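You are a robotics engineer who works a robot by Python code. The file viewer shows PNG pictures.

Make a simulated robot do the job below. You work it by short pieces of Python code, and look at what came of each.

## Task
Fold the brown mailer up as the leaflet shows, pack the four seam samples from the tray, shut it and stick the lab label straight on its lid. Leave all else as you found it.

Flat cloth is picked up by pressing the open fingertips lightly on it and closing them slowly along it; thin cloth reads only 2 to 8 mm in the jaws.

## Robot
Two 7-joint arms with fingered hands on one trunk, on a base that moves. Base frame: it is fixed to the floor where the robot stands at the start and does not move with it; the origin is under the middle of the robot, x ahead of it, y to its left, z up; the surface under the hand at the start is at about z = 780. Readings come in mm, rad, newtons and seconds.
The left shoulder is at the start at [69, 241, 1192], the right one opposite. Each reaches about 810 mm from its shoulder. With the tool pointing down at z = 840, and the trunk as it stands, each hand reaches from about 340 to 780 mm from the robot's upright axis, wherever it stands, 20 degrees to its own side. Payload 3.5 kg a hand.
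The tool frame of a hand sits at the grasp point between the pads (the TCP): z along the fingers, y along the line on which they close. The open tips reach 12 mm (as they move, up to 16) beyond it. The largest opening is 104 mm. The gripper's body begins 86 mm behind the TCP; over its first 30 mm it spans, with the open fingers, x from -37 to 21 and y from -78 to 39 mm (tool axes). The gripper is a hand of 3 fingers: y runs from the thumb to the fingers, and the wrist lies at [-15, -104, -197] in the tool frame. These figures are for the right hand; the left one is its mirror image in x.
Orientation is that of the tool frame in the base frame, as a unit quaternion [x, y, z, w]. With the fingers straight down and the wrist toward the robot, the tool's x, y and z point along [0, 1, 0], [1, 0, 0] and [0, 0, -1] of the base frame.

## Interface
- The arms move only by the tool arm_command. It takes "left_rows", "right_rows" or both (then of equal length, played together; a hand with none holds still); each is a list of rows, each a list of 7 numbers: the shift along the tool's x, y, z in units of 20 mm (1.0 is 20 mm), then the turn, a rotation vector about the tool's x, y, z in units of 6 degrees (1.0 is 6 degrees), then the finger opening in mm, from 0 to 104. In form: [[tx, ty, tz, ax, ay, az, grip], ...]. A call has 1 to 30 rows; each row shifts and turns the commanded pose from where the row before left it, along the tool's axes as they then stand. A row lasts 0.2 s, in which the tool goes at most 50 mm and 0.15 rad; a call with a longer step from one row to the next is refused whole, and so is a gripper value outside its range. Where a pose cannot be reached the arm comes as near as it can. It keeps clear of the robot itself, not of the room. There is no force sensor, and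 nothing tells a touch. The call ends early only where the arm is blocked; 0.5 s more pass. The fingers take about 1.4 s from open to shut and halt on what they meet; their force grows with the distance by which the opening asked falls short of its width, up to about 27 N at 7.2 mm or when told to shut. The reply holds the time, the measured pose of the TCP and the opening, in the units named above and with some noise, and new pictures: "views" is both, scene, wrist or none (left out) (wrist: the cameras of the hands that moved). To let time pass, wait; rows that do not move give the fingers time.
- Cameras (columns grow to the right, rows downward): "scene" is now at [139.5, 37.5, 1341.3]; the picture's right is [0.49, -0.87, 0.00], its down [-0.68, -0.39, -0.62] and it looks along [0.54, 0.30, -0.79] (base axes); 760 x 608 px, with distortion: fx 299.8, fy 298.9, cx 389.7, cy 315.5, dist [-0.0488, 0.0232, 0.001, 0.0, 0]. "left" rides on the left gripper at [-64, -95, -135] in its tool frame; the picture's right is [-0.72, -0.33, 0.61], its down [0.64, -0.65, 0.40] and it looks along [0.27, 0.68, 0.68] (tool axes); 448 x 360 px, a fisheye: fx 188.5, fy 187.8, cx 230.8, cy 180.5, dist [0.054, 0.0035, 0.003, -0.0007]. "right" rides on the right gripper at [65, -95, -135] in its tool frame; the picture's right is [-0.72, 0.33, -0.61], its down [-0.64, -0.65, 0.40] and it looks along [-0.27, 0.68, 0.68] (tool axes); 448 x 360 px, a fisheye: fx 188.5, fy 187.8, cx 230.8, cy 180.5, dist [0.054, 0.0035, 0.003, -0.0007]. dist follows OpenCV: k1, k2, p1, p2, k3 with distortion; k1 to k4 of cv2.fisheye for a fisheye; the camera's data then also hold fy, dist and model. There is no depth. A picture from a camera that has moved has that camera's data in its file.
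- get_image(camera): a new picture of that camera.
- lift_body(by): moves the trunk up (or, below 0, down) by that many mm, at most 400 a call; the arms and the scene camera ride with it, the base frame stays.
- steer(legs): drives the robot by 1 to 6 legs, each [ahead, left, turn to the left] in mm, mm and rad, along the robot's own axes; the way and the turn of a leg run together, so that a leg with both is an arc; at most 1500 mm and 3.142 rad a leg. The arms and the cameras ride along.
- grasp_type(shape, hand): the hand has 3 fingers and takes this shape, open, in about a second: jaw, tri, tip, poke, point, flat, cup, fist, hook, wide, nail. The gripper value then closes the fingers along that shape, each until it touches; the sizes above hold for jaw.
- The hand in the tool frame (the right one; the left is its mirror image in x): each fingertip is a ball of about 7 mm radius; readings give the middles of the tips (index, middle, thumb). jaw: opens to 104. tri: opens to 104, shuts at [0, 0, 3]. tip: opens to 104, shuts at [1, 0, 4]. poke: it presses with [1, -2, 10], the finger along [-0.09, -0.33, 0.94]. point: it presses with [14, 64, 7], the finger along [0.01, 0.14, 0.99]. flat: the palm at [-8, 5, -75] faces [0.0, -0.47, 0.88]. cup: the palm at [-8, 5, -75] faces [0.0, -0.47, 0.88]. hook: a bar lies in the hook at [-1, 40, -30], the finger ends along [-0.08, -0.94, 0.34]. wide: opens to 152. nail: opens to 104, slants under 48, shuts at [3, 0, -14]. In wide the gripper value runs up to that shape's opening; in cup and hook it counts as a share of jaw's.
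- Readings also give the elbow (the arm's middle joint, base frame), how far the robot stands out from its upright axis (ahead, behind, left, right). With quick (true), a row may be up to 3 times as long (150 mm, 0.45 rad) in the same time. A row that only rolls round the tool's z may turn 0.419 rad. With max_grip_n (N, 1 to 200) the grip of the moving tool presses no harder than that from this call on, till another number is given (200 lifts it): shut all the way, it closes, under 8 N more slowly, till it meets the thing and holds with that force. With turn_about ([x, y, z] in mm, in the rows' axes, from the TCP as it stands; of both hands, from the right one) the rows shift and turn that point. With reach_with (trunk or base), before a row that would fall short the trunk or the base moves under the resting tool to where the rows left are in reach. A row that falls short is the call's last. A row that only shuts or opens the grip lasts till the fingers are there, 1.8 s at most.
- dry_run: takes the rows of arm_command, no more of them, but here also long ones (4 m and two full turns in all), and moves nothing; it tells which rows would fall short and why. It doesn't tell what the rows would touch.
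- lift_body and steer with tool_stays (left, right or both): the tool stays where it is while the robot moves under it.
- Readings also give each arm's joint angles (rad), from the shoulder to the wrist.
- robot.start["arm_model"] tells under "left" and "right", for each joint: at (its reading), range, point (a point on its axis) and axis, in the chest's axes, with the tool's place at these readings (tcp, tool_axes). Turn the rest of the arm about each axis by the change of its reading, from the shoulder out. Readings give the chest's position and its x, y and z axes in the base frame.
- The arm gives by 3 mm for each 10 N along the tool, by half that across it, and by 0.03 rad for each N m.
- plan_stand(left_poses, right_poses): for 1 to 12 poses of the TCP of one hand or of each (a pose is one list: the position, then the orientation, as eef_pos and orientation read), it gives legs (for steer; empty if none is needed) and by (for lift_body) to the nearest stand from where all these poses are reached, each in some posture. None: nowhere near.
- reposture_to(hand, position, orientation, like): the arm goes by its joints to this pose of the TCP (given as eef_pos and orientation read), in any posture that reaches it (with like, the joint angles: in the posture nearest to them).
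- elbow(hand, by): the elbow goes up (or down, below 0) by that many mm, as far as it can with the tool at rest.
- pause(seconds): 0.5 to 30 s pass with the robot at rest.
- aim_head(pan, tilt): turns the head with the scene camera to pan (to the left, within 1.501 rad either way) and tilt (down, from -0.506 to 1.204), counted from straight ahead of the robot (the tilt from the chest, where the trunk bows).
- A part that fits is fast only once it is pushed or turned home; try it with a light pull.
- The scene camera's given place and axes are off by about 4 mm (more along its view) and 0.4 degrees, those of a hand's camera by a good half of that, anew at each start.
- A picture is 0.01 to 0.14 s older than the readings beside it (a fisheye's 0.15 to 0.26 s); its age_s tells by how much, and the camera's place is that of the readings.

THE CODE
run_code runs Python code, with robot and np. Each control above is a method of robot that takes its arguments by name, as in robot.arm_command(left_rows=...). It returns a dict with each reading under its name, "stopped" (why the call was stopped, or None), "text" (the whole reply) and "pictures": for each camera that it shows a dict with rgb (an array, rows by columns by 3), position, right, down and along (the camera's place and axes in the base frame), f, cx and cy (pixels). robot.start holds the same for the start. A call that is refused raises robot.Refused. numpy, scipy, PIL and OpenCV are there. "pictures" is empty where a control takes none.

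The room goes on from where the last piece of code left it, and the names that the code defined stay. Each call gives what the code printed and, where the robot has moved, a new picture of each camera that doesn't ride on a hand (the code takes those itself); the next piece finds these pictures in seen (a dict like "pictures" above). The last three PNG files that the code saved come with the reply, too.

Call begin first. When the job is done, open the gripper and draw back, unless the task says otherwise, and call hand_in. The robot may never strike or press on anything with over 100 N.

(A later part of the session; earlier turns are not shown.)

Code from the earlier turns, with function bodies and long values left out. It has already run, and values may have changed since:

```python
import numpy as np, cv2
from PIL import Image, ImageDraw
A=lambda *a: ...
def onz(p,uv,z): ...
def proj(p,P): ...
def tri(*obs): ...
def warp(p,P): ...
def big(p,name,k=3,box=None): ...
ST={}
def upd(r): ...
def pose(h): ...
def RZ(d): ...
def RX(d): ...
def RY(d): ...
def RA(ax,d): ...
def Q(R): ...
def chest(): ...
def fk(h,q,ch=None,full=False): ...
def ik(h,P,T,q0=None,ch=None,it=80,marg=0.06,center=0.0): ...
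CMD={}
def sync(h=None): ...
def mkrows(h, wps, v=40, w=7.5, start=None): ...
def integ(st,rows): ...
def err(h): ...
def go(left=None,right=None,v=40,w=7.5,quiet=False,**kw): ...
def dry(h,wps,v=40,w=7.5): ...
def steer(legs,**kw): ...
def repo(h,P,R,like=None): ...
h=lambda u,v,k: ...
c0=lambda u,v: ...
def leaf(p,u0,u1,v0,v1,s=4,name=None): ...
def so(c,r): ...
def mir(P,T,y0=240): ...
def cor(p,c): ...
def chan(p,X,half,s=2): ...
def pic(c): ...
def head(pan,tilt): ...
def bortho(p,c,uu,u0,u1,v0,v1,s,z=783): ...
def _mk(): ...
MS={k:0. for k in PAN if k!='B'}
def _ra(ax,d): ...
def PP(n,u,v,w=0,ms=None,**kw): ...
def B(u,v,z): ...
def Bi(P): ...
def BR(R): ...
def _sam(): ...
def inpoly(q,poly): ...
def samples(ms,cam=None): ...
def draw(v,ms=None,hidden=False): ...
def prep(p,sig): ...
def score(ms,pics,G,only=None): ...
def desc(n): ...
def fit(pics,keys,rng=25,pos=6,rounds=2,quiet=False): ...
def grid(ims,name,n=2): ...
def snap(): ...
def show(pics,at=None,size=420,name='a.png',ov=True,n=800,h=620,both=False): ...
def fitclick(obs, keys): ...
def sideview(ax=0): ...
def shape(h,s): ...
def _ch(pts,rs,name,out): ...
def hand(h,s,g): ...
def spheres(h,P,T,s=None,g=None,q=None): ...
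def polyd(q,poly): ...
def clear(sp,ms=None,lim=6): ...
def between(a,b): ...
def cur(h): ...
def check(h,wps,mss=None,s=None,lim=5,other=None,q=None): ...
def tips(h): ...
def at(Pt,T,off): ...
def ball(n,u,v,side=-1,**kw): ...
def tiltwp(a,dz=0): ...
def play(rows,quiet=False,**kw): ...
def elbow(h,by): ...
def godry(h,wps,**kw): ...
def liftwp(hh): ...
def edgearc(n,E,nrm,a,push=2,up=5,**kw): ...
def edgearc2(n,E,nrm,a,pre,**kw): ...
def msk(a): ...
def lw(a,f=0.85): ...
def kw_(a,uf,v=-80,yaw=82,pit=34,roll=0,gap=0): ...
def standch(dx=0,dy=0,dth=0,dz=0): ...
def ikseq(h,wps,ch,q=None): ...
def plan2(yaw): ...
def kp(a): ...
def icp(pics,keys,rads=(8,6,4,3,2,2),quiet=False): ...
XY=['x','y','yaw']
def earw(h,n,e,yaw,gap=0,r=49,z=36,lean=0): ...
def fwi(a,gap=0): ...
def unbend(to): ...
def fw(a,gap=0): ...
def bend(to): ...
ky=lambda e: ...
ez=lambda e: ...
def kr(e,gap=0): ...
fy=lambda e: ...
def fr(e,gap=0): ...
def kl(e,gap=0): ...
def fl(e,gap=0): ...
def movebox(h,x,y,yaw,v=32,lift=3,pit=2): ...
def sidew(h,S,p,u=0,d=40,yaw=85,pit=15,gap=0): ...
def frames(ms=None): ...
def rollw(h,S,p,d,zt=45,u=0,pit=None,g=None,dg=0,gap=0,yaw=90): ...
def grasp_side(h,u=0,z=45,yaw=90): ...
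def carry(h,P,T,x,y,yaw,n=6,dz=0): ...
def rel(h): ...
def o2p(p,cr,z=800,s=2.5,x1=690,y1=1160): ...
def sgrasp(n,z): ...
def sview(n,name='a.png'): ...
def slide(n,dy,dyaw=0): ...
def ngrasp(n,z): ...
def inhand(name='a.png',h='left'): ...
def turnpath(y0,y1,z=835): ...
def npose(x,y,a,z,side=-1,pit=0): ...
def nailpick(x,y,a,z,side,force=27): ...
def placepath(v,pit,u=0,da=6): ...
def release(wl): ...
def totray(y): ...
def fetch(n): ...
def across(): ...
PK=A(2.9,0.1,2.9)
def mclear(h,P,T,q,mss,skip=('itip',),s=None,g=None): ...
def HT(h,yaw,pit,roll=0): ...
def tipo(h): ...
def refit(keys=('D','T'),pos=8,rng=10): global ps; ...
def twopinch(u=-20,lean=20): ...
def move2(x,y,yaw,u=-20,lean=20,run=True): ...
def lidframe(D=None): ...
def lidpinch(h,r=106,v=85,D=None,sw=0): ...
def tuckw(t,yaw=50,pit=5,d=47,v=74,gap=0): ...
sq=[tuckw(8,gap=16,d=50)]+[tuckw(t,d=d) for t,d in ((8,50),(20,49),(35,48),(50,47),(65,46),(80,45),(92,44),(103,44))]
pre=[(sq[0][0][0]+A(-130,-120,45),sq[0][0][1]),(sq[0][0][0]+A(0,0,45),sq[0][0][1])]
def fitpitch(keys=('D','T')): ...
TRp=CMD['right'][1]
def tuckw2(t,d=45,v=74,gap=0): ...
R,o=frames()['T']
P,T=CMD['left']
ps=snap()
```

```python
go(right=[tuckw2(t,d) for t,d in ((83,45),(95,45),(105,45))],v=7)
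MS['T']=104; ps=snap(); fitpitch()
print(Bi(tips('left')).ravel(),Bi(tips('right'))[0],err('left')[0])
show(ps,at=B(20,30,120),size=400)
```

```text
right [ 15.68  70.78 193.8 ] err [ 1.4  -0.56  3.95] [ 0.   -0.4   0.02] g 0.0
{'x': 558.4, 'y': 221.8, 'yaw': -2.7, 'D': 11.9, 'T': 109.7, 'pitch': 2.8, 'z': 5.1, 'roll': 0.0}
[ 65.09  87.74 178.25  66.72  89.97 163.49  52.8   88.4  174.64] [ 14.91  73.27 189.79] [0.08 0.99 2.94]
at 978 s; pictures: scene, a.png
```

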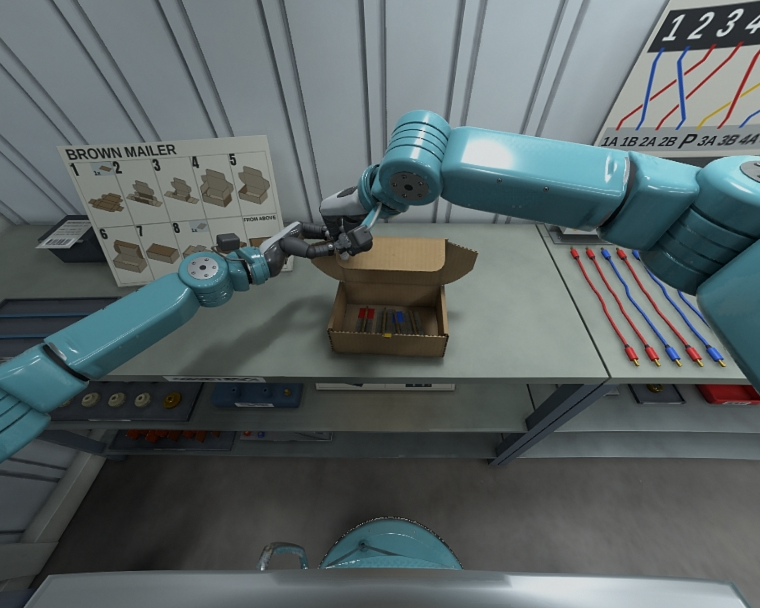

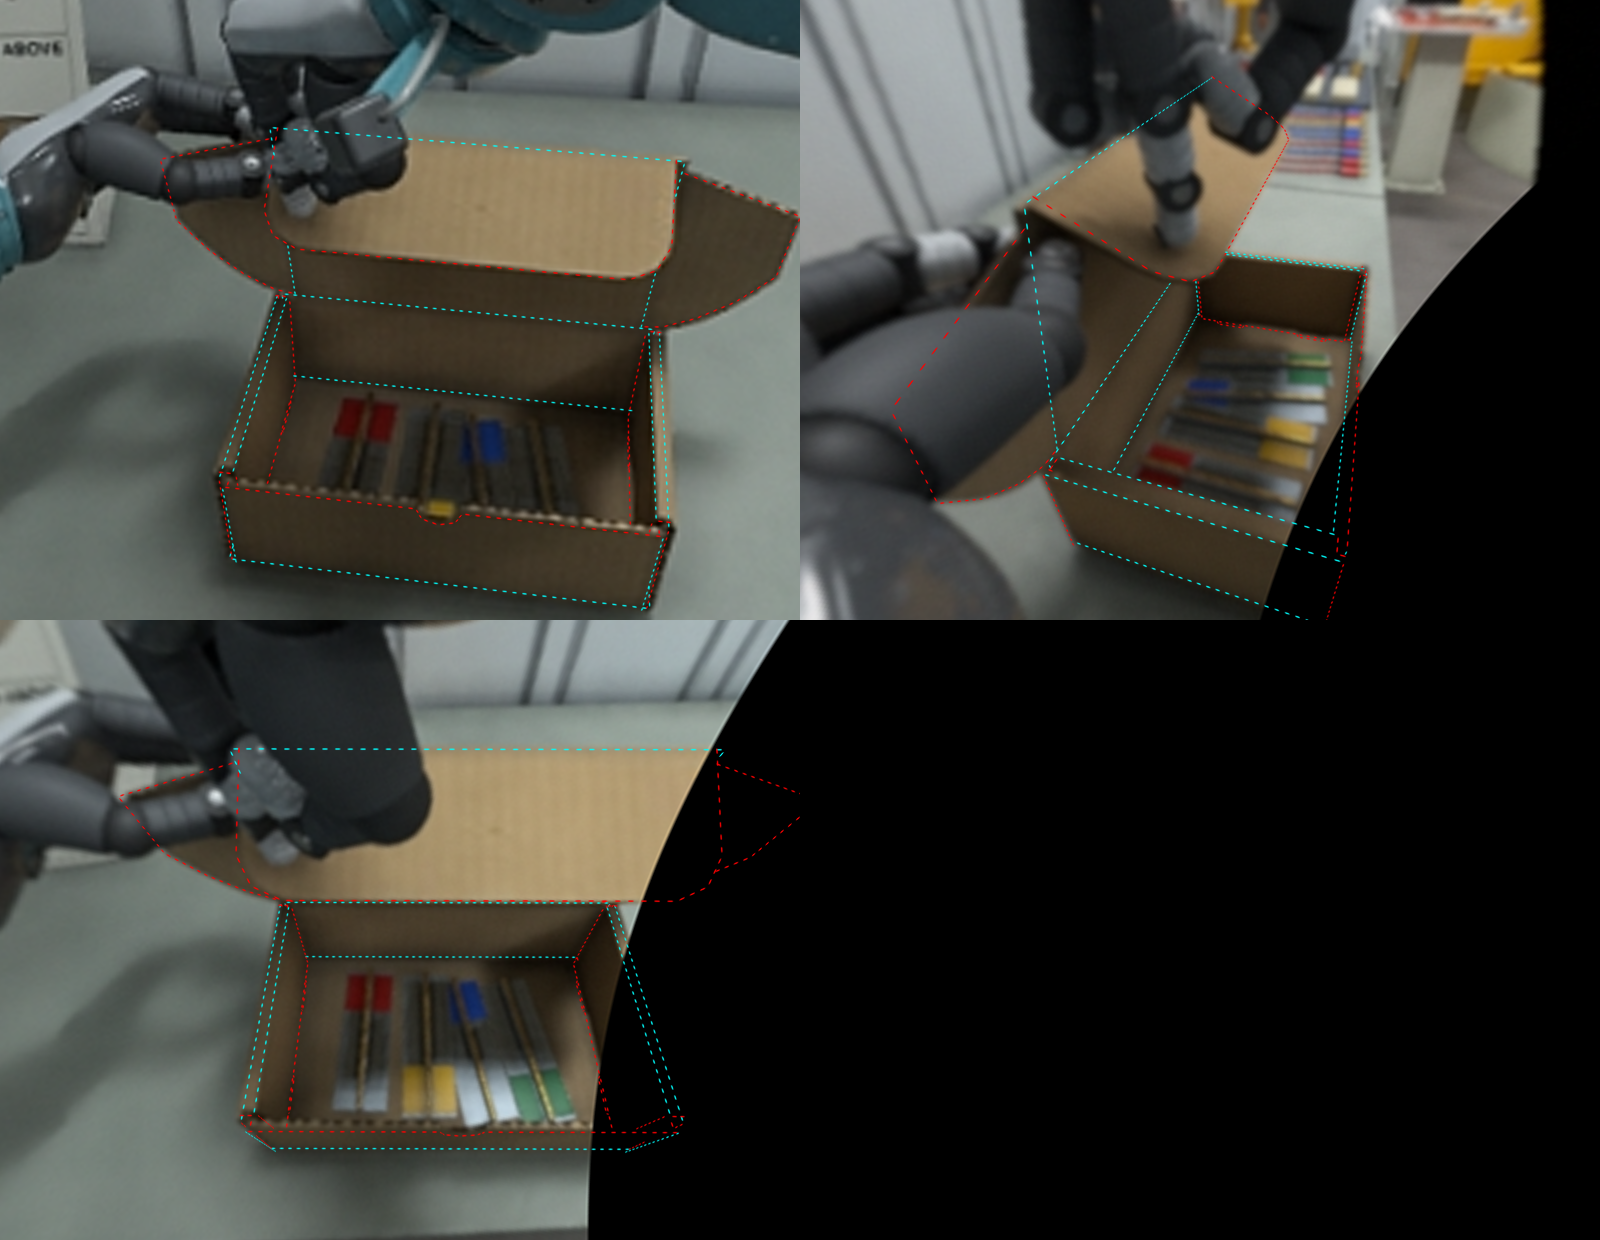

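```python
go(right=[tuckw2(t,d) for t,d in ((95,45),(80,45),(65,45))]+[tuckw2(62,45,gap=35)],v=12)
P,T=CMD['left']; go(left=[(P+A(2,0,3.5),T,None,3)])
P,T=CMD['left']
go(left=[(P,T,44,6),(P,T,44,2),(P-T[:,2]*95,T,44)],v=25)
P,T=CMD['right']; go(right=[(P+A(-110,-100,0),T)])
MS.update(pitch=0,z=0,roll=0,D=10,T=70)
refit(('D','T','WL','WR'),pos=8,rng=12); show(ps,at=B(20,0,120),size=420)
```

```text
right [ 28.89  73.   257.5 ] err [ 0.75  1.21 -0.85] [-0.02 -0.15  0.13] g 0.0
left [ 62.11  88.37 174.8 ] err [ 1.38 -0.91  0.34] [-0.42  0.12  0.04] g 6.2
left [ 58.65 184.01 191.3 ] err [2.35 1.23 0.34] [-0.24  0.18  0.1 ] g 43.9
right [-76.27 -33.51 257.6 ] err [ 0.75 -0.29 -0.75] [-0.23 -0.07  0.02] g 0.0
{'x': 557.3, 'y': 222.1, 'yaw': -2.7, 'D': 7.7, 'T': 71.8, 'WL': -0.6, 'WR': 3.9}
[ 88.89 180.01 195.77  88.83 183.38 179.71  29.08 179.24 190.37] [-75.27 -31.83 255.6  -72.93 -45.53 304.45 -84.15 -35.76 297.3 ]
at 988 s; pictures: scene, a.png
```

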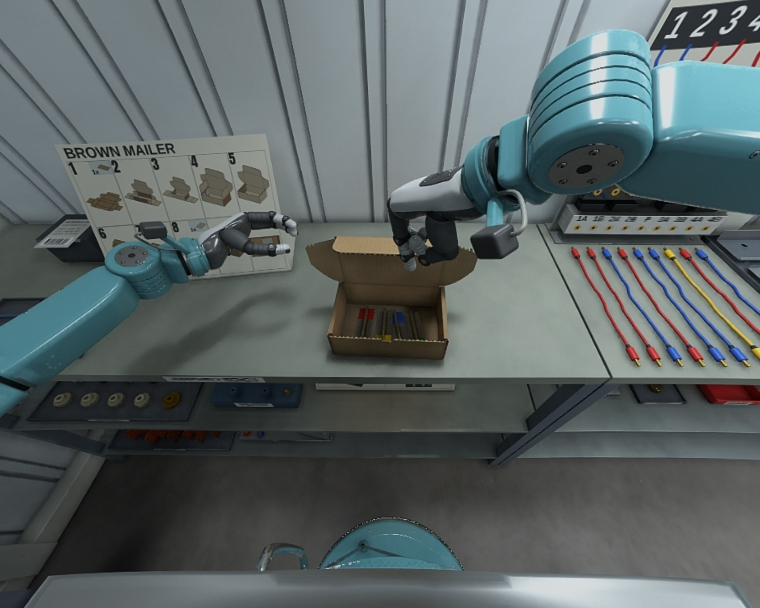

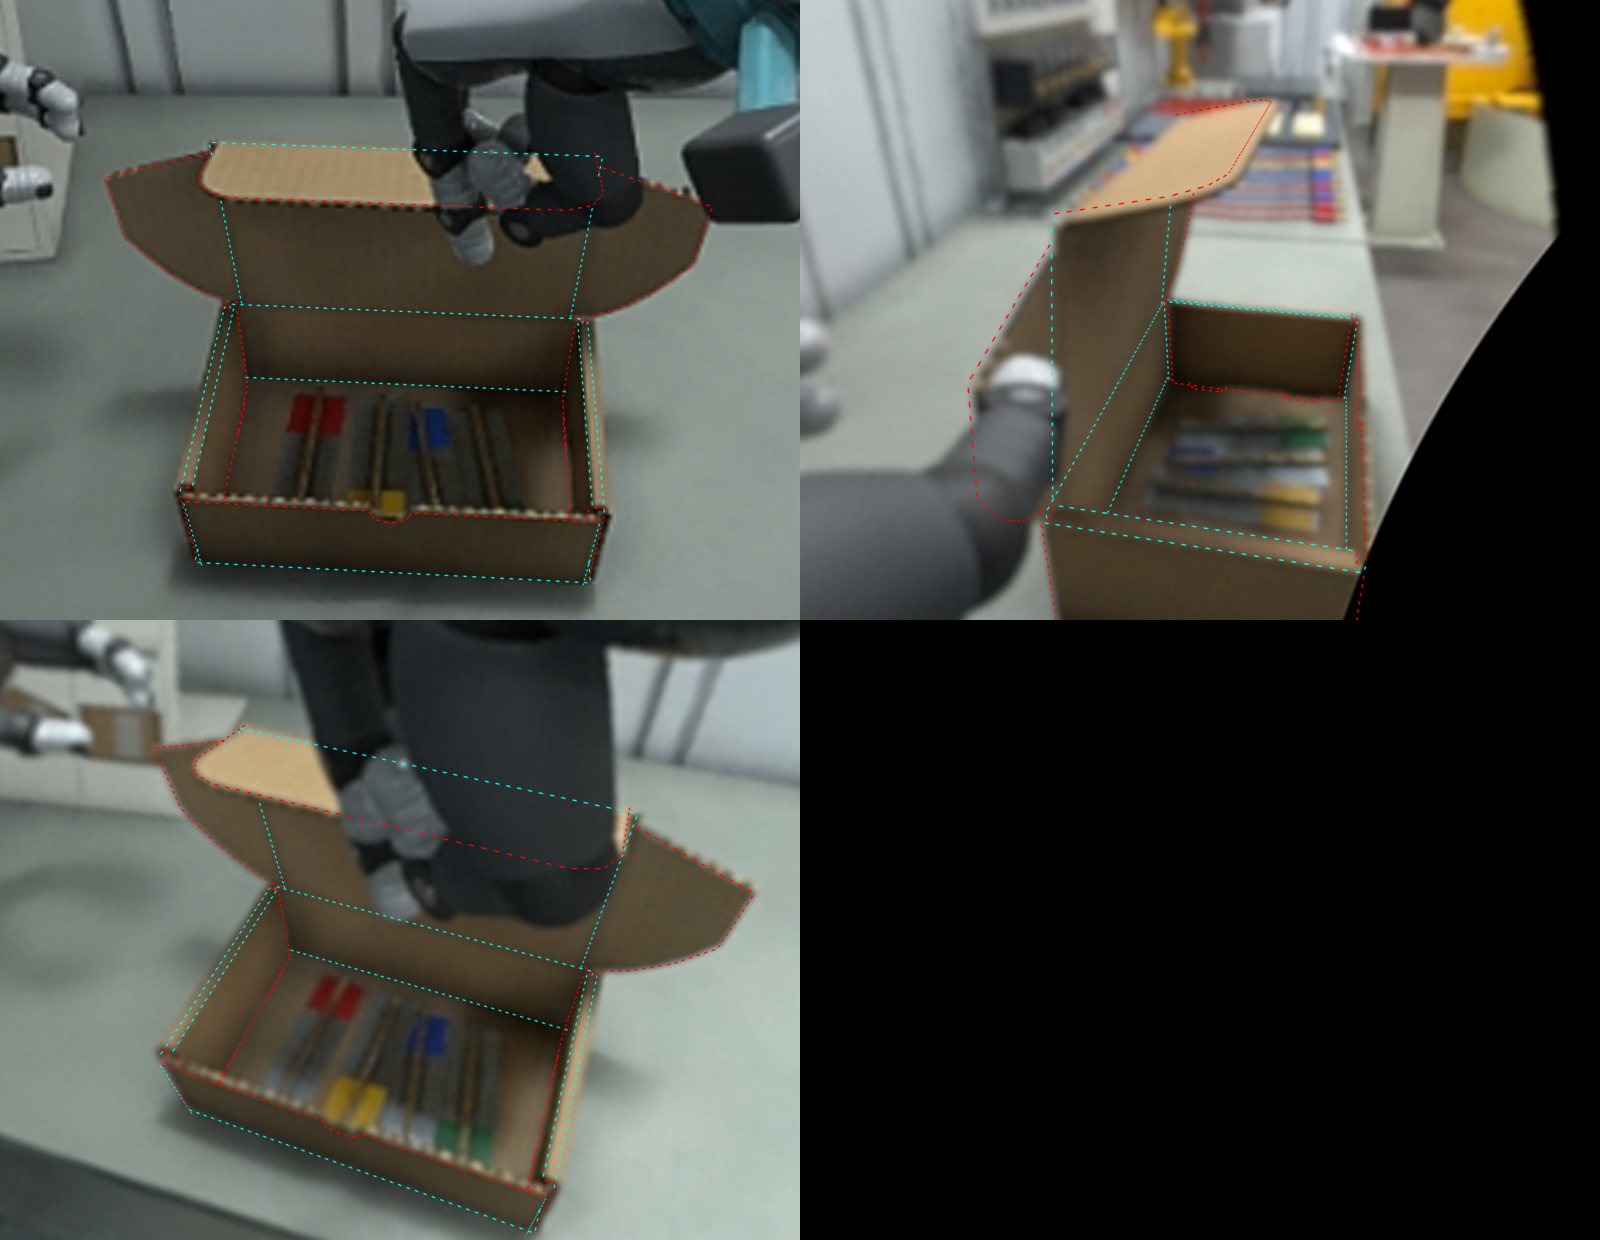

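```python
def boxortho(p,z=6,s=4,name=None):
    us=80-np.arange(int(160*s))/s; vs=115-np.arange(int(230*s))/s
    U,V=np.meshgrid(us,vs,indexing='ij'); Pw=np.stack([U,V,np.full_like(U,z)],-1)@RZ(MS['yaw']).T+A(MS['x'],MS['y'],780)
    im=warp(p,Pw)
    for u in range(-60,61,20):
        cv2.putText(im,str(u),(2,int((80-u)*s)),0,0.45,(255,255,0),1)
        for v in range(-100,101,20): cv2.drawMarker(im,(int((115-v)*s),int((80-u)*s)),(255,0,0),cv2.MARKER_CROSS,6,1)
    for v in range(-100,101,20): cv2.putText(im,str(v),(int((115-v)*s),12),0,0.45,(255,255,0),1)
    if name: Image.fromarray(im).save(name)
    return im
grid([boxortho(ps[0],12),boxortho(ps[2],12)],'a.png')
P,T=CMD['right']; go(right=[(B(-130,-30,170),HT('right',15,10))],quiet=True); shape('right','jaw'); sync('right')
P,T=CMD['left']; go(left=[(B(40,250,170),HT('left',80,50,20))],quiet=True); shape('left','poke'); sync('left')
def holdw(h,v=34,u=-6):
    s=1 if h=='right' else -1; T=HT(h,0,0); off=T@A(-2.5*s,0,0)
    return [(B(-70,v,105)-off,HT(h,5,10),40),(B(-30,v,84)-off,T,40),(B(-20,v,45)-off,T,42),(B(u,v,26)-off,T,44),(B(u,v,11)-off,T,44,3)]
def pko(h): return A(2.9 if h=='right' else -2.9,0.1,2.9)
def wingw(h,w,D=None,r=50,d=45,gap=0,yaw=88,pit=45):
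    s=1 if h=='left' else -1; n='WL' if s>0 else 'WR'; m={n:w,'D':MS['D'] if D is None else D}
    T=HT(h,yaw,pit); return (at(PP(n,135.2+r,s*(97+d),-7.5-gap,**m),T,pko(h)),T),m
hw=holdw('right'); qh=check('right',hw,lim=12); print(dry('right',hw)[:200])
oth=spheres('right',*hw[-1][:2],g=44,q=qh); print(clear(oth,{**MS,'D':25},12))
sq=[wingw('left',0,gap=15)]+[wingw('left',w,D) for w,D in ((0,8),(15,13),(30,18),(45,18),(60,17),(75,16),(92,14))]
pre=[(sq[0][0][0]+A(0,60,15),sq[0][0][1])]
print(check('left',pre+[s[0] for s in sq],[{}]+[s[1] for s in sq],lim=8,other=oth)); print(dry('left',pre+[s[0] for s in sq])[:300])
```

```text
right jaw 96.2 [[5.5, 53.1, 5.3], [-10.9, 56.6, 4.1], [-0.4, -57.0, 1.4]]
left poke 0.0 [[-2.6, 2.9, 4.4], [9.0, -2.5, -41.3], [-8.8, -0.1, -38.3]]
0  {} (199.6, 'index', 'itip')
1  {'ttip-F': 8.4} (184.6, 'palm', 'itip')
2  {'ttip-F': 0.4, 'thumb-F': 0.2} (184.0, 'cam', 'itip')
3  {'itip-B': 11.5} (173.0, 'cam', 'itip')
4  {'mtip-B': -2.5, 'ttip-B': -2.5, 'itip-B': -3.5, 'index-B': 10.2, 'thumb-F': 11.4, 'ttip-table': 0.7, 'itip-table': -0.3, 'mtip-table': 0.7} (173.6, 'cam', 'itip')
every row is in reach
right fingertips at the last pose, as now bent (base frame): [[608.0, 263.0, 787.0], [611.0, 246.0, 787.0], [493.0, 263.0, 790.0]]
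{'mtip-B': -2.5, 'ttip-B': -2.5, 'itip-B': -3.5, 'index-B': 10.2, 'thumb-F': 11.4, 'wrist-T': -2.3, 'ttip-table': 0.7, 'itip-table': -0.3, 'mtip-table': 0.7}
0 IK!22/3 {} (150.8, 'itip', 'palm')
1 IK!17/1 {} (97.9, 'itip', 'palm')
2 IK!5/1 {'ttip-WL': 5.5, 'itip-WL': -0.2, 'index-WL': -0.7} (89.4, 'itip', 'palm')
3  {'itip-WL': -0.8, 'index-WL': 2.4} (82.3, 'itip', 'palm')
4  {'itip-WL': -1.6, 'index-WL': 4.5} (74.3, 'itip', 'palm')
5  {'itip-WL': -2.3, 'index-WL': 5.1} (66.5, 'itip', 'palm')
6  {'itip-WL': -3.1, 'index-WL': 5.1} (57.6, 'itip', 'palm')
7  {'middle-WL': 7.0, 'itip-WL': -3.7, 'index-WL': 4.8} (47.1, 'itip', 'palm')
8  {'middle-WL': -0.0, 'itip-WL': -4.1, 'index-WL': 4.1} (34.3, 'itip', 'palm')
[ 0.97  0.47 -0.63  1.02  2.17 -1.37 -1.54]
left hand would fall short: row 3, 4 (row 3: the arm is stretched; short by 9.0 mm and 0.052 rad; another posture of the arm reaches the last pose; with reach_with the robot looks for a place from which the rows are in reach)
left fingertips at the last pose, as now bent (base frame): [[577.0, 322.0
at 995 s; pictures: scene, a.png
```

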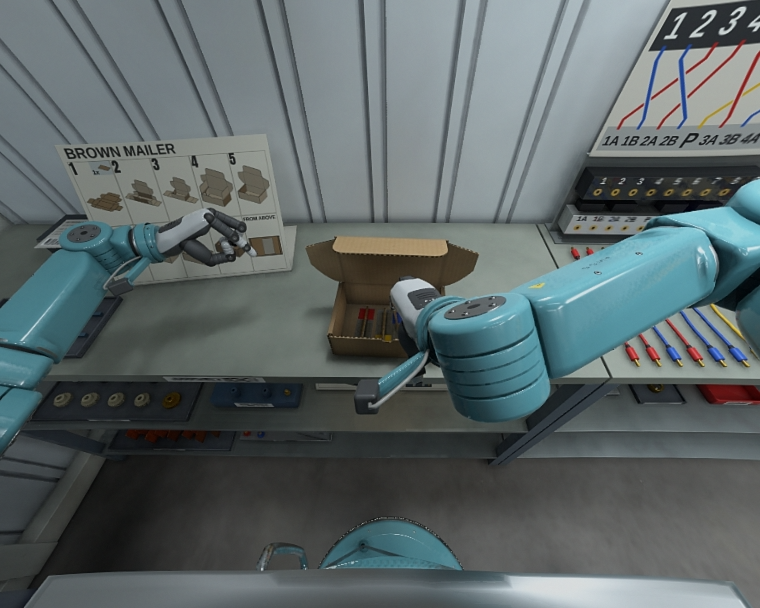

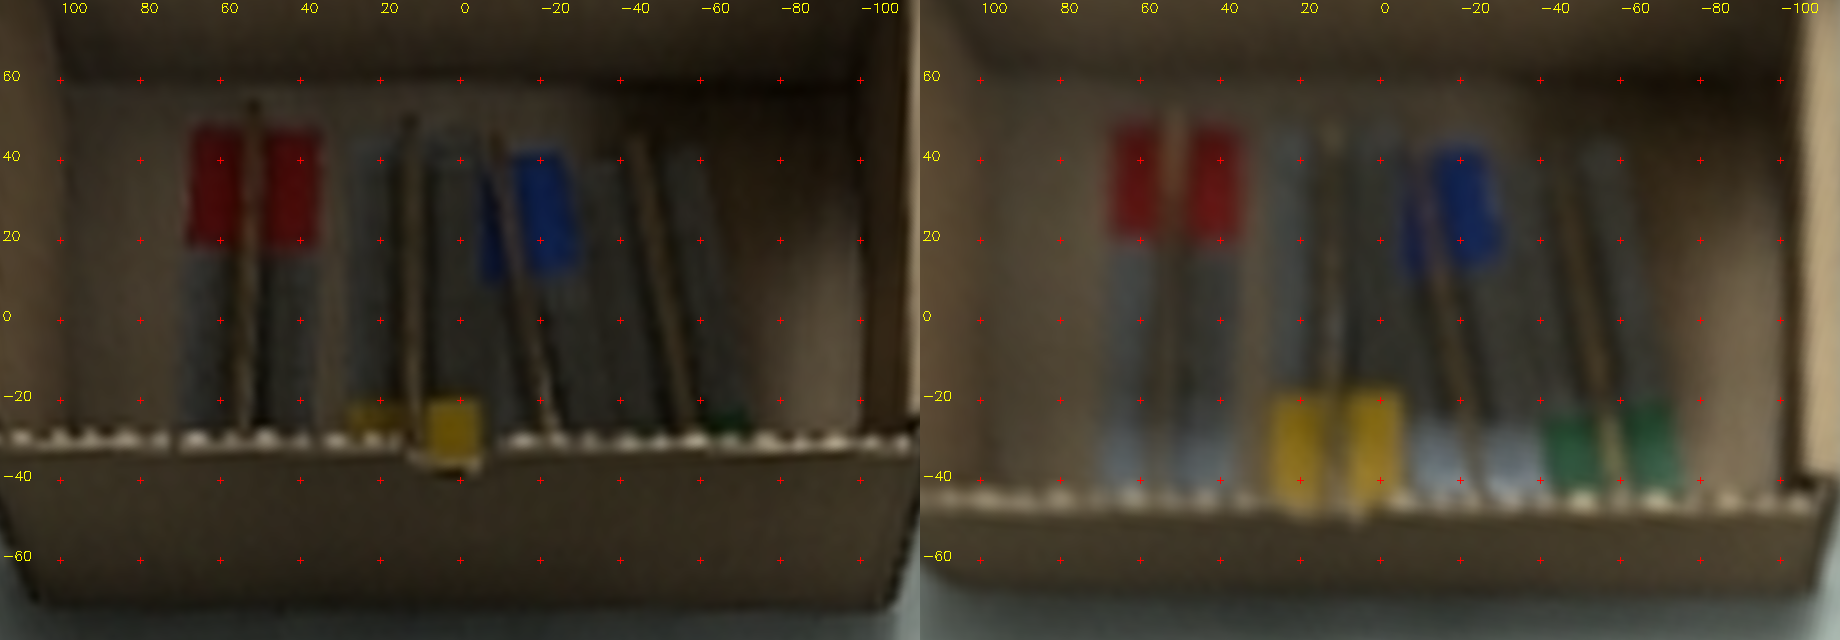

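```python
P,T=CMD['right']
r=upd(robot.steer(legs=[[70,0,0]],tool_stays='both')); print(r['stopped'],ST['robot x, y, heading']); sync()
refit(('D','T'),pos=4,rng=5)
def holdw(h,v=32.5,u=-6):
    s=1 if h=='right' else -1; T=HT(h,0,0); off=T@A(-2.5*s,0,0)
    return [(B(-70,v,108)-off,HT(h,5,8),38),(B(-24,v,86)-off,T,36),(B(-10,v,55)-off,T,38),(B(u,v,26)-off,T,42),(B(u,v,11.5)-off,T,42,3)]
hw=holdw('right'); qh=check('right',hw,lim=12); print(dry('right',hw)[:200])
sq=[wingw('left',0,gap=15,yaw=90)]+[wingw('left',w,D,yaw=90) for w,D in ((0,8),(15,13),(30,18),(45,18),(60,17),(75,16),(92,14))]
pre=[(sq[0][0][0]+A(0,60,15),sq[0][0][1])]
print(dry('left',pre+[s[0] for s in sq])[:300])
```

```text
None [55.6, 219.0, -0.002]
{'x': 556.8, 'y': 223.1, 'yaw': -2.9, 'D': 7.5, 'T': 72.6}
[ 37.89 248.05 167.62  39.79 292.41 194.04  27.67 281.31 194.93] [ -77.31  -11.97  175.48  -70.06  -26.79  175.78 -186.4   -48.32  157.97]
0  {} (199.6, 'index', 'itip')
1  {} (183.9, 'palm', 'itip')
2  {} (177.8, 'cam', 'itip')
3  {'itip-B': 11.5} (173.1, 'cam', 'itip')
4  {'mtip-B': -2.0, 'ttip-B': -2.0, 'itip-B': -3.0, 'index-B': 10.6, 'ttip-table': 1.2, 'itip-table': 0.2, 'mtip-table': 1.2} (173.7, 'cam', 'itip')
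every row is in reach
right fingertips at the last pose, as now bent (base frame): [[610.0, 262.0, 788.0], [611.0, 245.0, 787.0], [493.0, 262.0, 790.0]]
left hand would fall short: row 4 (row 4: the arm is stretched; short by 9.0 mm and 0.07 rad; another posture of the arm reaches the last pose; with reach_with the robot looks for a place from which the rows are in reach)
left fingertips at the last pose, as now bent (base frame): [[577.0, 325.0, 88
at 1002 s; pictures: scene
```

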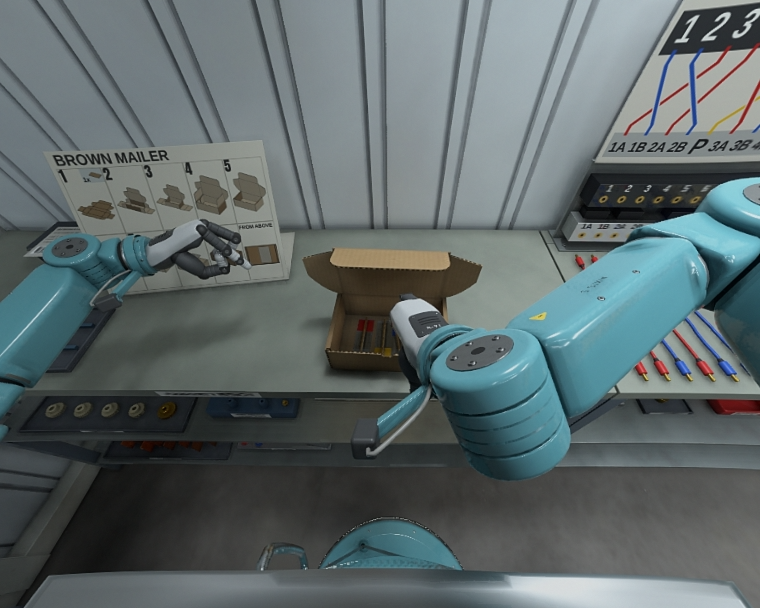

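```python
go(right=hw,v=25); print(Bi(tips('right')))
elbow('left',120); sync('left')
print(dry('left',pre+[s[0] for s in sq])[:300])
for yaw,pit in((90,45),(85,45),(80,55),(90,35)):
    sq=[wingw('left',0,gap=12,yaw=yaw,pit=pit)]+[wingw('left',w,D,yaw=yaw,pit=pit) for w,D in ((0,8),(30,18))]
    check('left',[s[0] for s in sq],[s[1] for s in sq],lim=8); print(dry('left',[s[0] for s in sq])[:100])
```

```text
right [-3.   35.21 17.3 ] err [3.01 0.06 5.8 ] [-0.01 -0.32 -0.08] g 41.9
[[ 24.34  41.07  13.16]
 [ 25.2   23.97  15.06]
 [-31.48  35.35  14.04]]
left elbow [286.7, 701.3, 1052.0] [ 1.07  1.02 -1.03  1.25  2.83 -1.06 -1.44] None
left hand would fall short: row 4 (row 4: the arm is stretched; short by 9.0 mm and 0.07 rad; another posture of the arm reaches the last pose; with reach_with the robot looks for a place from which the rows are in reach)
left fingertips at the last pose, as now bent (base frame): [[576.0, 326.0, 88
0  {} (94.7, 'itip', 'palm')
1  {'ttip-WL': 6.0, 'itip-WL': -0.3, 'index-WL': -0.3} (88.1, 'itip', 'palm')
2  {'itip-WL': -1.7, 'index-WL': 4.7} (74.2, 'itip', 'palm')
every row is in reach
left fingertips at the last pose, as now bent (base frame): [[603.0, 362.0, 89
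0  {} (94.9, 'itip', 'palm')
1  {'ttip-WL': 4.8, 'itip-WL': -0.5, 'index-WL': -1.5} (88.3, 'itip', 'palm')
2  {'itip-WL': -1.4, 'index-WL': 4.3} (74.3, 'itip', 'palm')
every row is in reach
left fingertips at the last pose, as now bent (base frame): [[603.0, 362.0, 89
0  {} (95.4, 'itip', 'palm')
1  {'itip-WL': -1.5, 'index-WL': -3.0} (88.8, 'itip', 'palm')
2  {'itip-WL': -0.9, 'index-WL': 4.3} (74.8, 'itip', 'palm')
every row is in reach
left fingertips at the last pose, as now bent (base frame): [[603.0, 362.0, 89
0  {} (94.4, 'itip', 'palm')
1  {'ttip-WL': 0.9, 'itip-WL': -0.3, 'index-WL': -0.3} (87.9, 'itip', 'palm')
2  {'itip-WL': -1.9, 'index-WL': 3.6} (73.9, 'itip', 'palm')
every row is in reach
left fingertips at the last pose, as now bent (base frame): [[603.0, 361.0, 89
at 1009 s; pictures: scene
```

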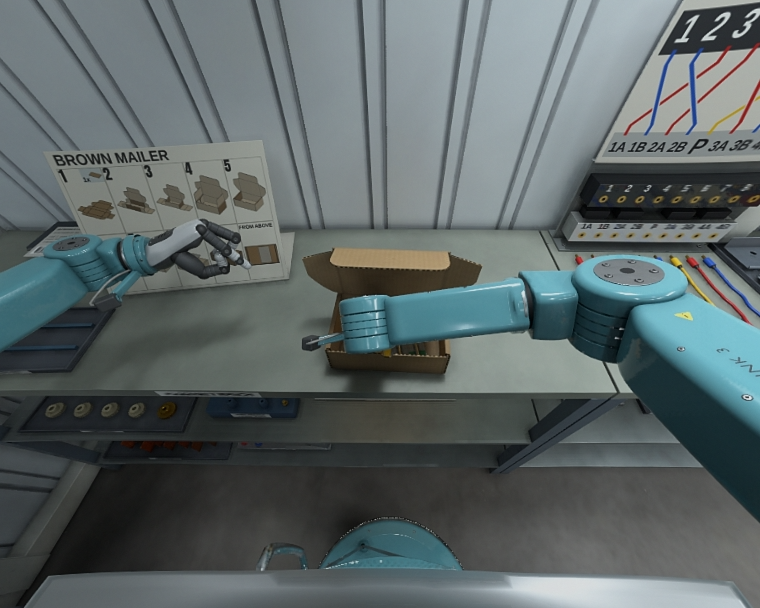

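```python
sq=[wingw('left',0,gap=12,yaw=90)]+[wingw('left',w,D,yaw=90) for w,D in ((0,8),(15,13),(30,17),(45,18))]
pre=[(sq[0][0][0]+A(0,25,15),sq[0][0][1])]
godry('left',pre+[sq[0][0]],v=25)
go(left=[s[0] for s in sq[1:]],v=7)
MS.update(WL=45,D=18); refit(('D','WL','T'),pos=5,rng=14); show(ps,at=B(30,70,110),size=340)
```

```text
left [ 85.75 144.58 124.9 ] err [-0.12  0.46  1.29] [ 0.33 -0.06  0.09] g 0.0
left [ 32.51 137.95 113.  ] err [0.54 1.68 0.73] [ 0.33 -0.13  0.24] g 0.0
{'x': 557.7, 'y': 221.8, 'yaw': -2.7, 'D': 21.2, 'WL': 43.1, 'T': 72.5}
[ 29.94 137.27 110.86  41.43 175.35 143.85  26.25 170.19 140.18] [ 23.4   42.67  13.37  25.    25.37  13.63 -32.41  36.88  14.24]
at 1014 s; pictures: scene, a.png
```

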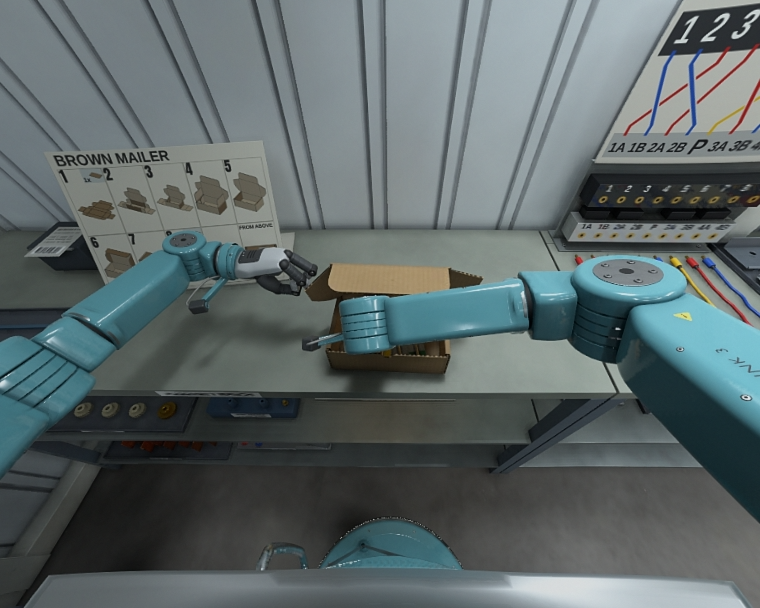

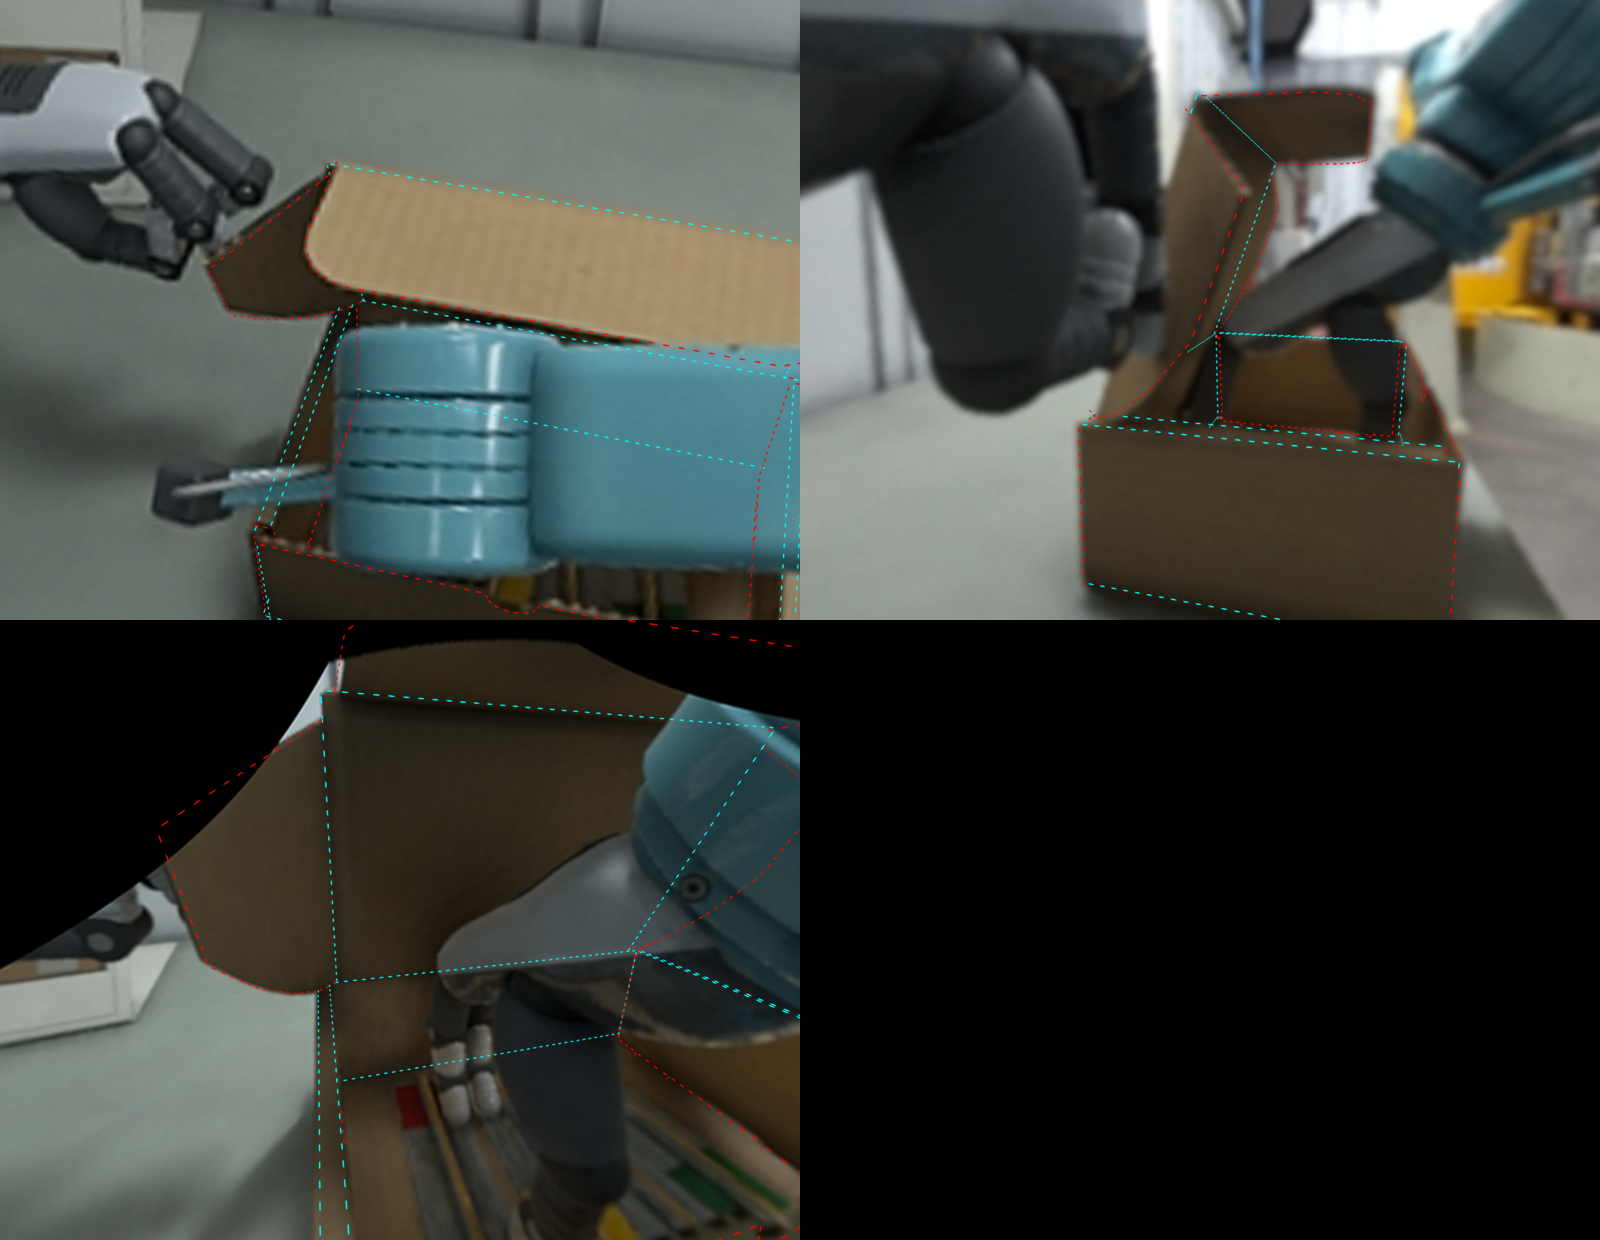

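```python
sq=[wingw('left',w,D,yaw=y,pit=p,d=44,gap=1) for w,D,y,p in ((55,19,88,47),(68,17,86,50),(80,14,84,53),(93,12,82,55))]
check('left',[s[0] for s in sq],[s[1] for s in sq],lim=6)
godry('left',[s[0] for s in sq],v=6)
MS.update(WL=90,D=14); refit(('D','WL','T'),pos=4,rng=10); show(ps,at=B(30,70,110),size=300)
```

```text
0  {'itip-WL': -1.8} (60.0, 'itip', 'palm')
1  {'itip-WL': -2.2} (52.2, 'itip', 'palm')
2  {'itip-WL': -2.5} (44.0, 'itip', 'palm')
3  {'itip-WL': -2.8} (34.4, 'itip', 'palm')
left [ 17.38 108.47 113.  ] err [-1.07  2.52  0.47] [-0.09  0.13 -0.04] g 0.0
{'x': 558.0, 'y': 220.5, 'yaw': -2.8, 'D': 14.9, 'WL': 87.2, 'T': 71.3}
[ 15.52 106.55 111.8   20.61 151.85 136.75   6.35 144.07 134.14] [ 23.31  44.06  13.47  23.37  27.06  13.72 -33.31  37.77  14.14]
at 1016 s; pictures: scene, a.png
```

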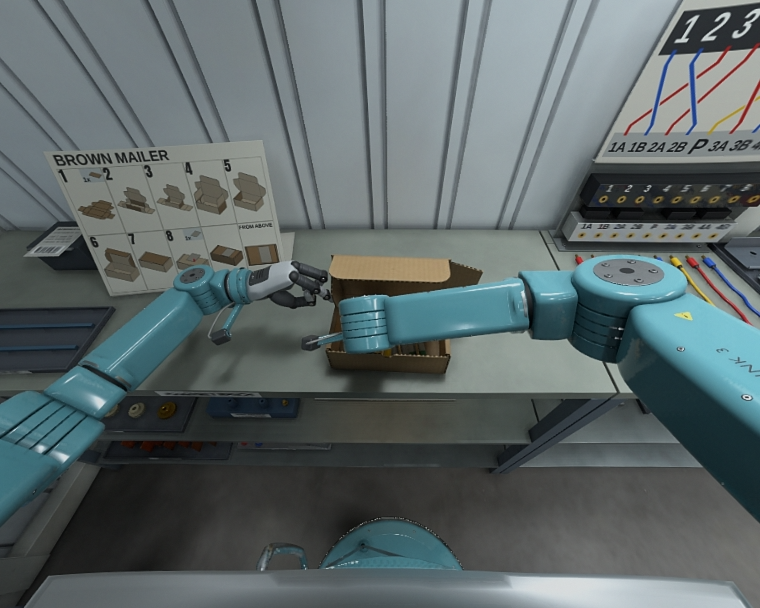

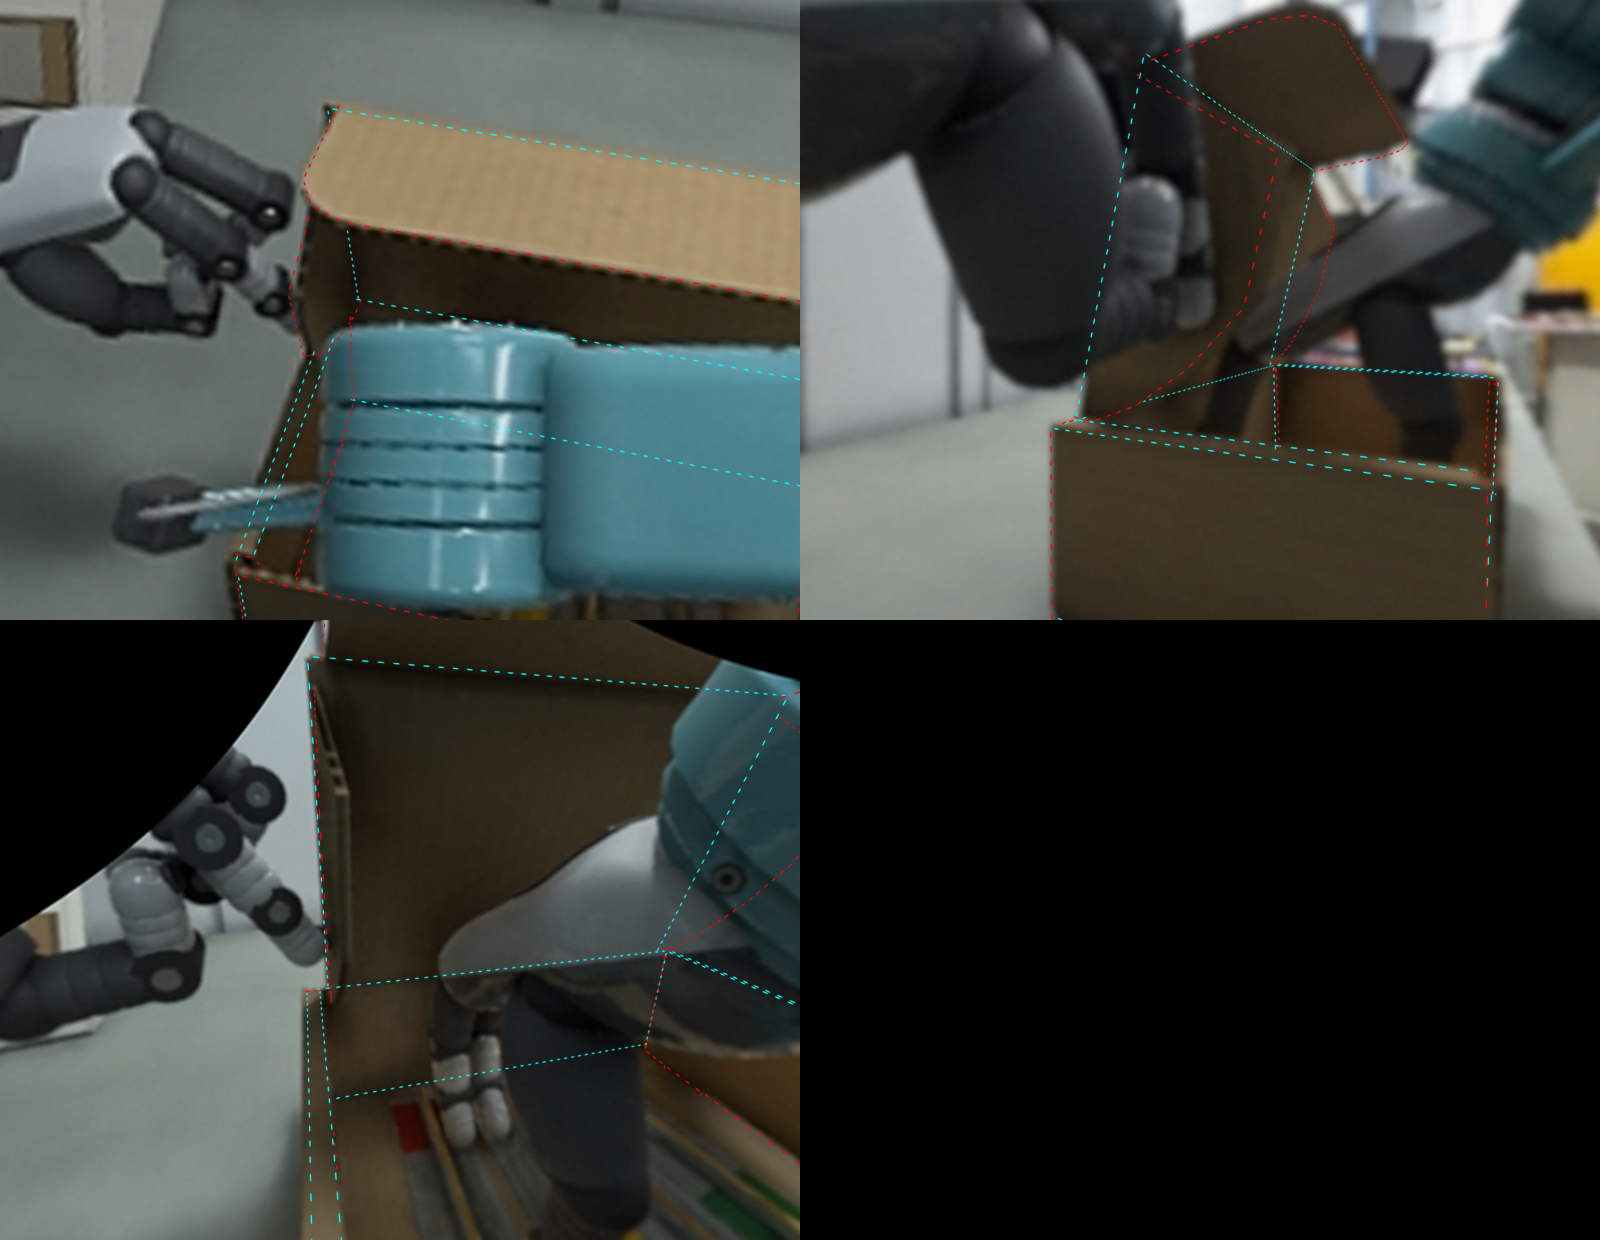

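```python
sq=[wingw('left',w,D,yaw=y,pit=p,d=44,gap=g) for w,D,y,p,g in ((80,14,84,53,1),(65,14,84,53,1),(50,14,84,53,3))]
P=sq[-1][0][0]
go(left=[s[0] for s in sq]+[(P+A(-10,50,10),sq[-1][0][1]),(B(-90,230,150),HT('left',50,25))],v=15)
go(right=[w[:3] for w in holdw('right')[-2::-1]]+[(B(-100,-60,130),HT('right',15,8)),(B(-90,-230,150),HT('right',50,25))],v=25)
shape('left','jaw'); shape('right','poke'); sync()
MS.update(WL=58); refit(('D','WL','T','WR'),pos=4,rng=10); show(ps,at=B(20,0,110),size=400)
hw=holdw('left'); qh=check('left',hw,lim=12); print(dry('left',hw)[:200])
```

```text
left [-89.67 231.25 150.  ] err [0.39 1.23 0.  ] [ 0.13 -0.03  0.22] g 0.0
NOTE ['right hand out of reach, approached as far as the arm can: row 14 (row 14: joint 4 at its end (1 is at the shoulder); short by 8.0 mm and 0.035 rad)']
STOPPED None
right [456.5 149.  911.1] err [ -0.31 153.78 -18.9 ] [ -7.86  13.54 -31.43] [ 1.66  0.62 -1.8   2.51  0.49 -1.54  1.7 ]
Traceback (most recent call last):
  File "code172", line 4, in <module>
    go(right=[w[:3] for w in holdw('right')[-2::-1]]+[(B(-100,-60,130),HT('right',15,8)),(B(-90,-230,150),HT('right',50,25))],v=25)
    ~~^^^^^^^^^^^^^^^^^^^^^^^^^^^^^^^^^^^^^^^^^^^^^^^^^^^^^^^^^^^^^^^^^^^^^^^^^^^^^^^^^^^^^^^^^^^^^^^^^^^^^^^^^^^^^^^^^^^^^^^^^^^^^
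RuntimeError: stopped
at 1023 s; pictures: scene
```

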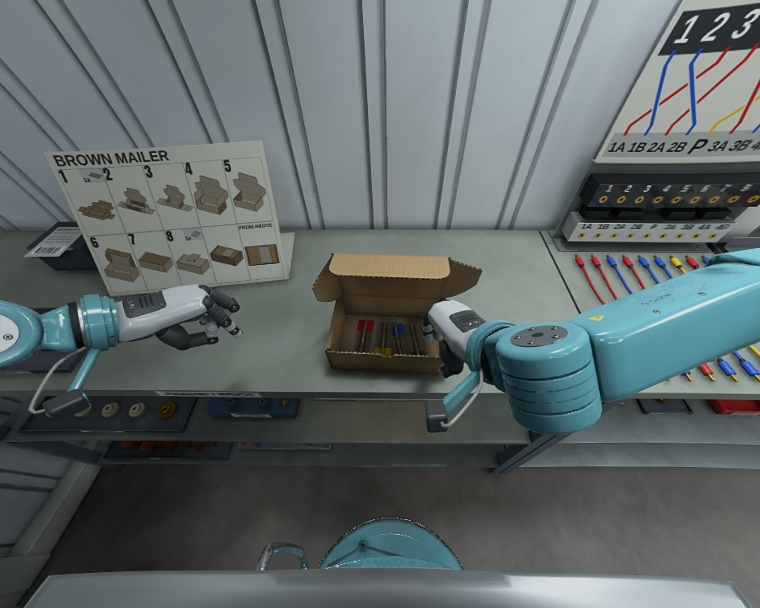

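```python
godry('right',[(B(-80,-120,135),HT('right',45,5)),(B(-60,-230,150),HT('right',70,25))],v=25)
shape('left','jaw'); shape('right','poke'); sync()
MS.update(WL=58); refit(('D','WL','T','WR'),pos=4,rng=10); show(ps,at=B(20,0,110),size=400)
hw=[(B(-85,120,125),HT('left',35,5),38)]+holdw('left'); qh=check('left',hw,lim=12); print(dry('left',hw)[:200])
```

```text
right [ -59.85 -228.55  149.3 ] err [ 0.22  1.45 -0.7 ] [-0.02 -0.02 -0.01] g 39.0
left jaw 93.4 [[-4.6, 56.8, 3.5], [11.2, 52.0, 4.3], [0.0, -56.0, 2.8]]
right poke 0.0 [[1.4, 5.9, 4.3], [-9.2, -3.5, -42.3], [10.6, 2.5, -38.0]]
{'x': 557.0, 'y': 220.9, 'yaw': -2.6, 'D': 12.2, 'WL': 56.8, 'T': 73.1, 'WR': 3.9}
[ -57.56  184.86  172.35  -44.33  196.    171.54 -121.97  272.05  122.36] [ -58.56 -221.46  147.89  -58.37 -251.58  186.17  -74.44 -237.94  184.79]
0  {} (296.1, 'index', 'middle')
1  {} (206.6, 'cam', 'index')
2  {'palm-T': 7.4} (168.0, 'cam', 'middle')
3  {} (159.8, 'cam', 'middle')
4  {'itip-B': 11.5} (160.0, 'cam', 'middle')
5  {'mtip-B': -2.0, 'ttip-B': -2.0, 'itip-B': -3.0, 'index-B': 10.6, 'ttip-table': 1.2, 'itip-table': 0.2, 'mtip-table': 1.2} (161.2, 'cam', 'itip')
every row is in reach
left fingertips at the last pose, as now bent (base frame): [[610.0, 243.0, 788.0], [611.0, 260.0, 787.0], [491.0, 254.0, 789.0]]
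at 1030 s; pictures: scene, a.png
```

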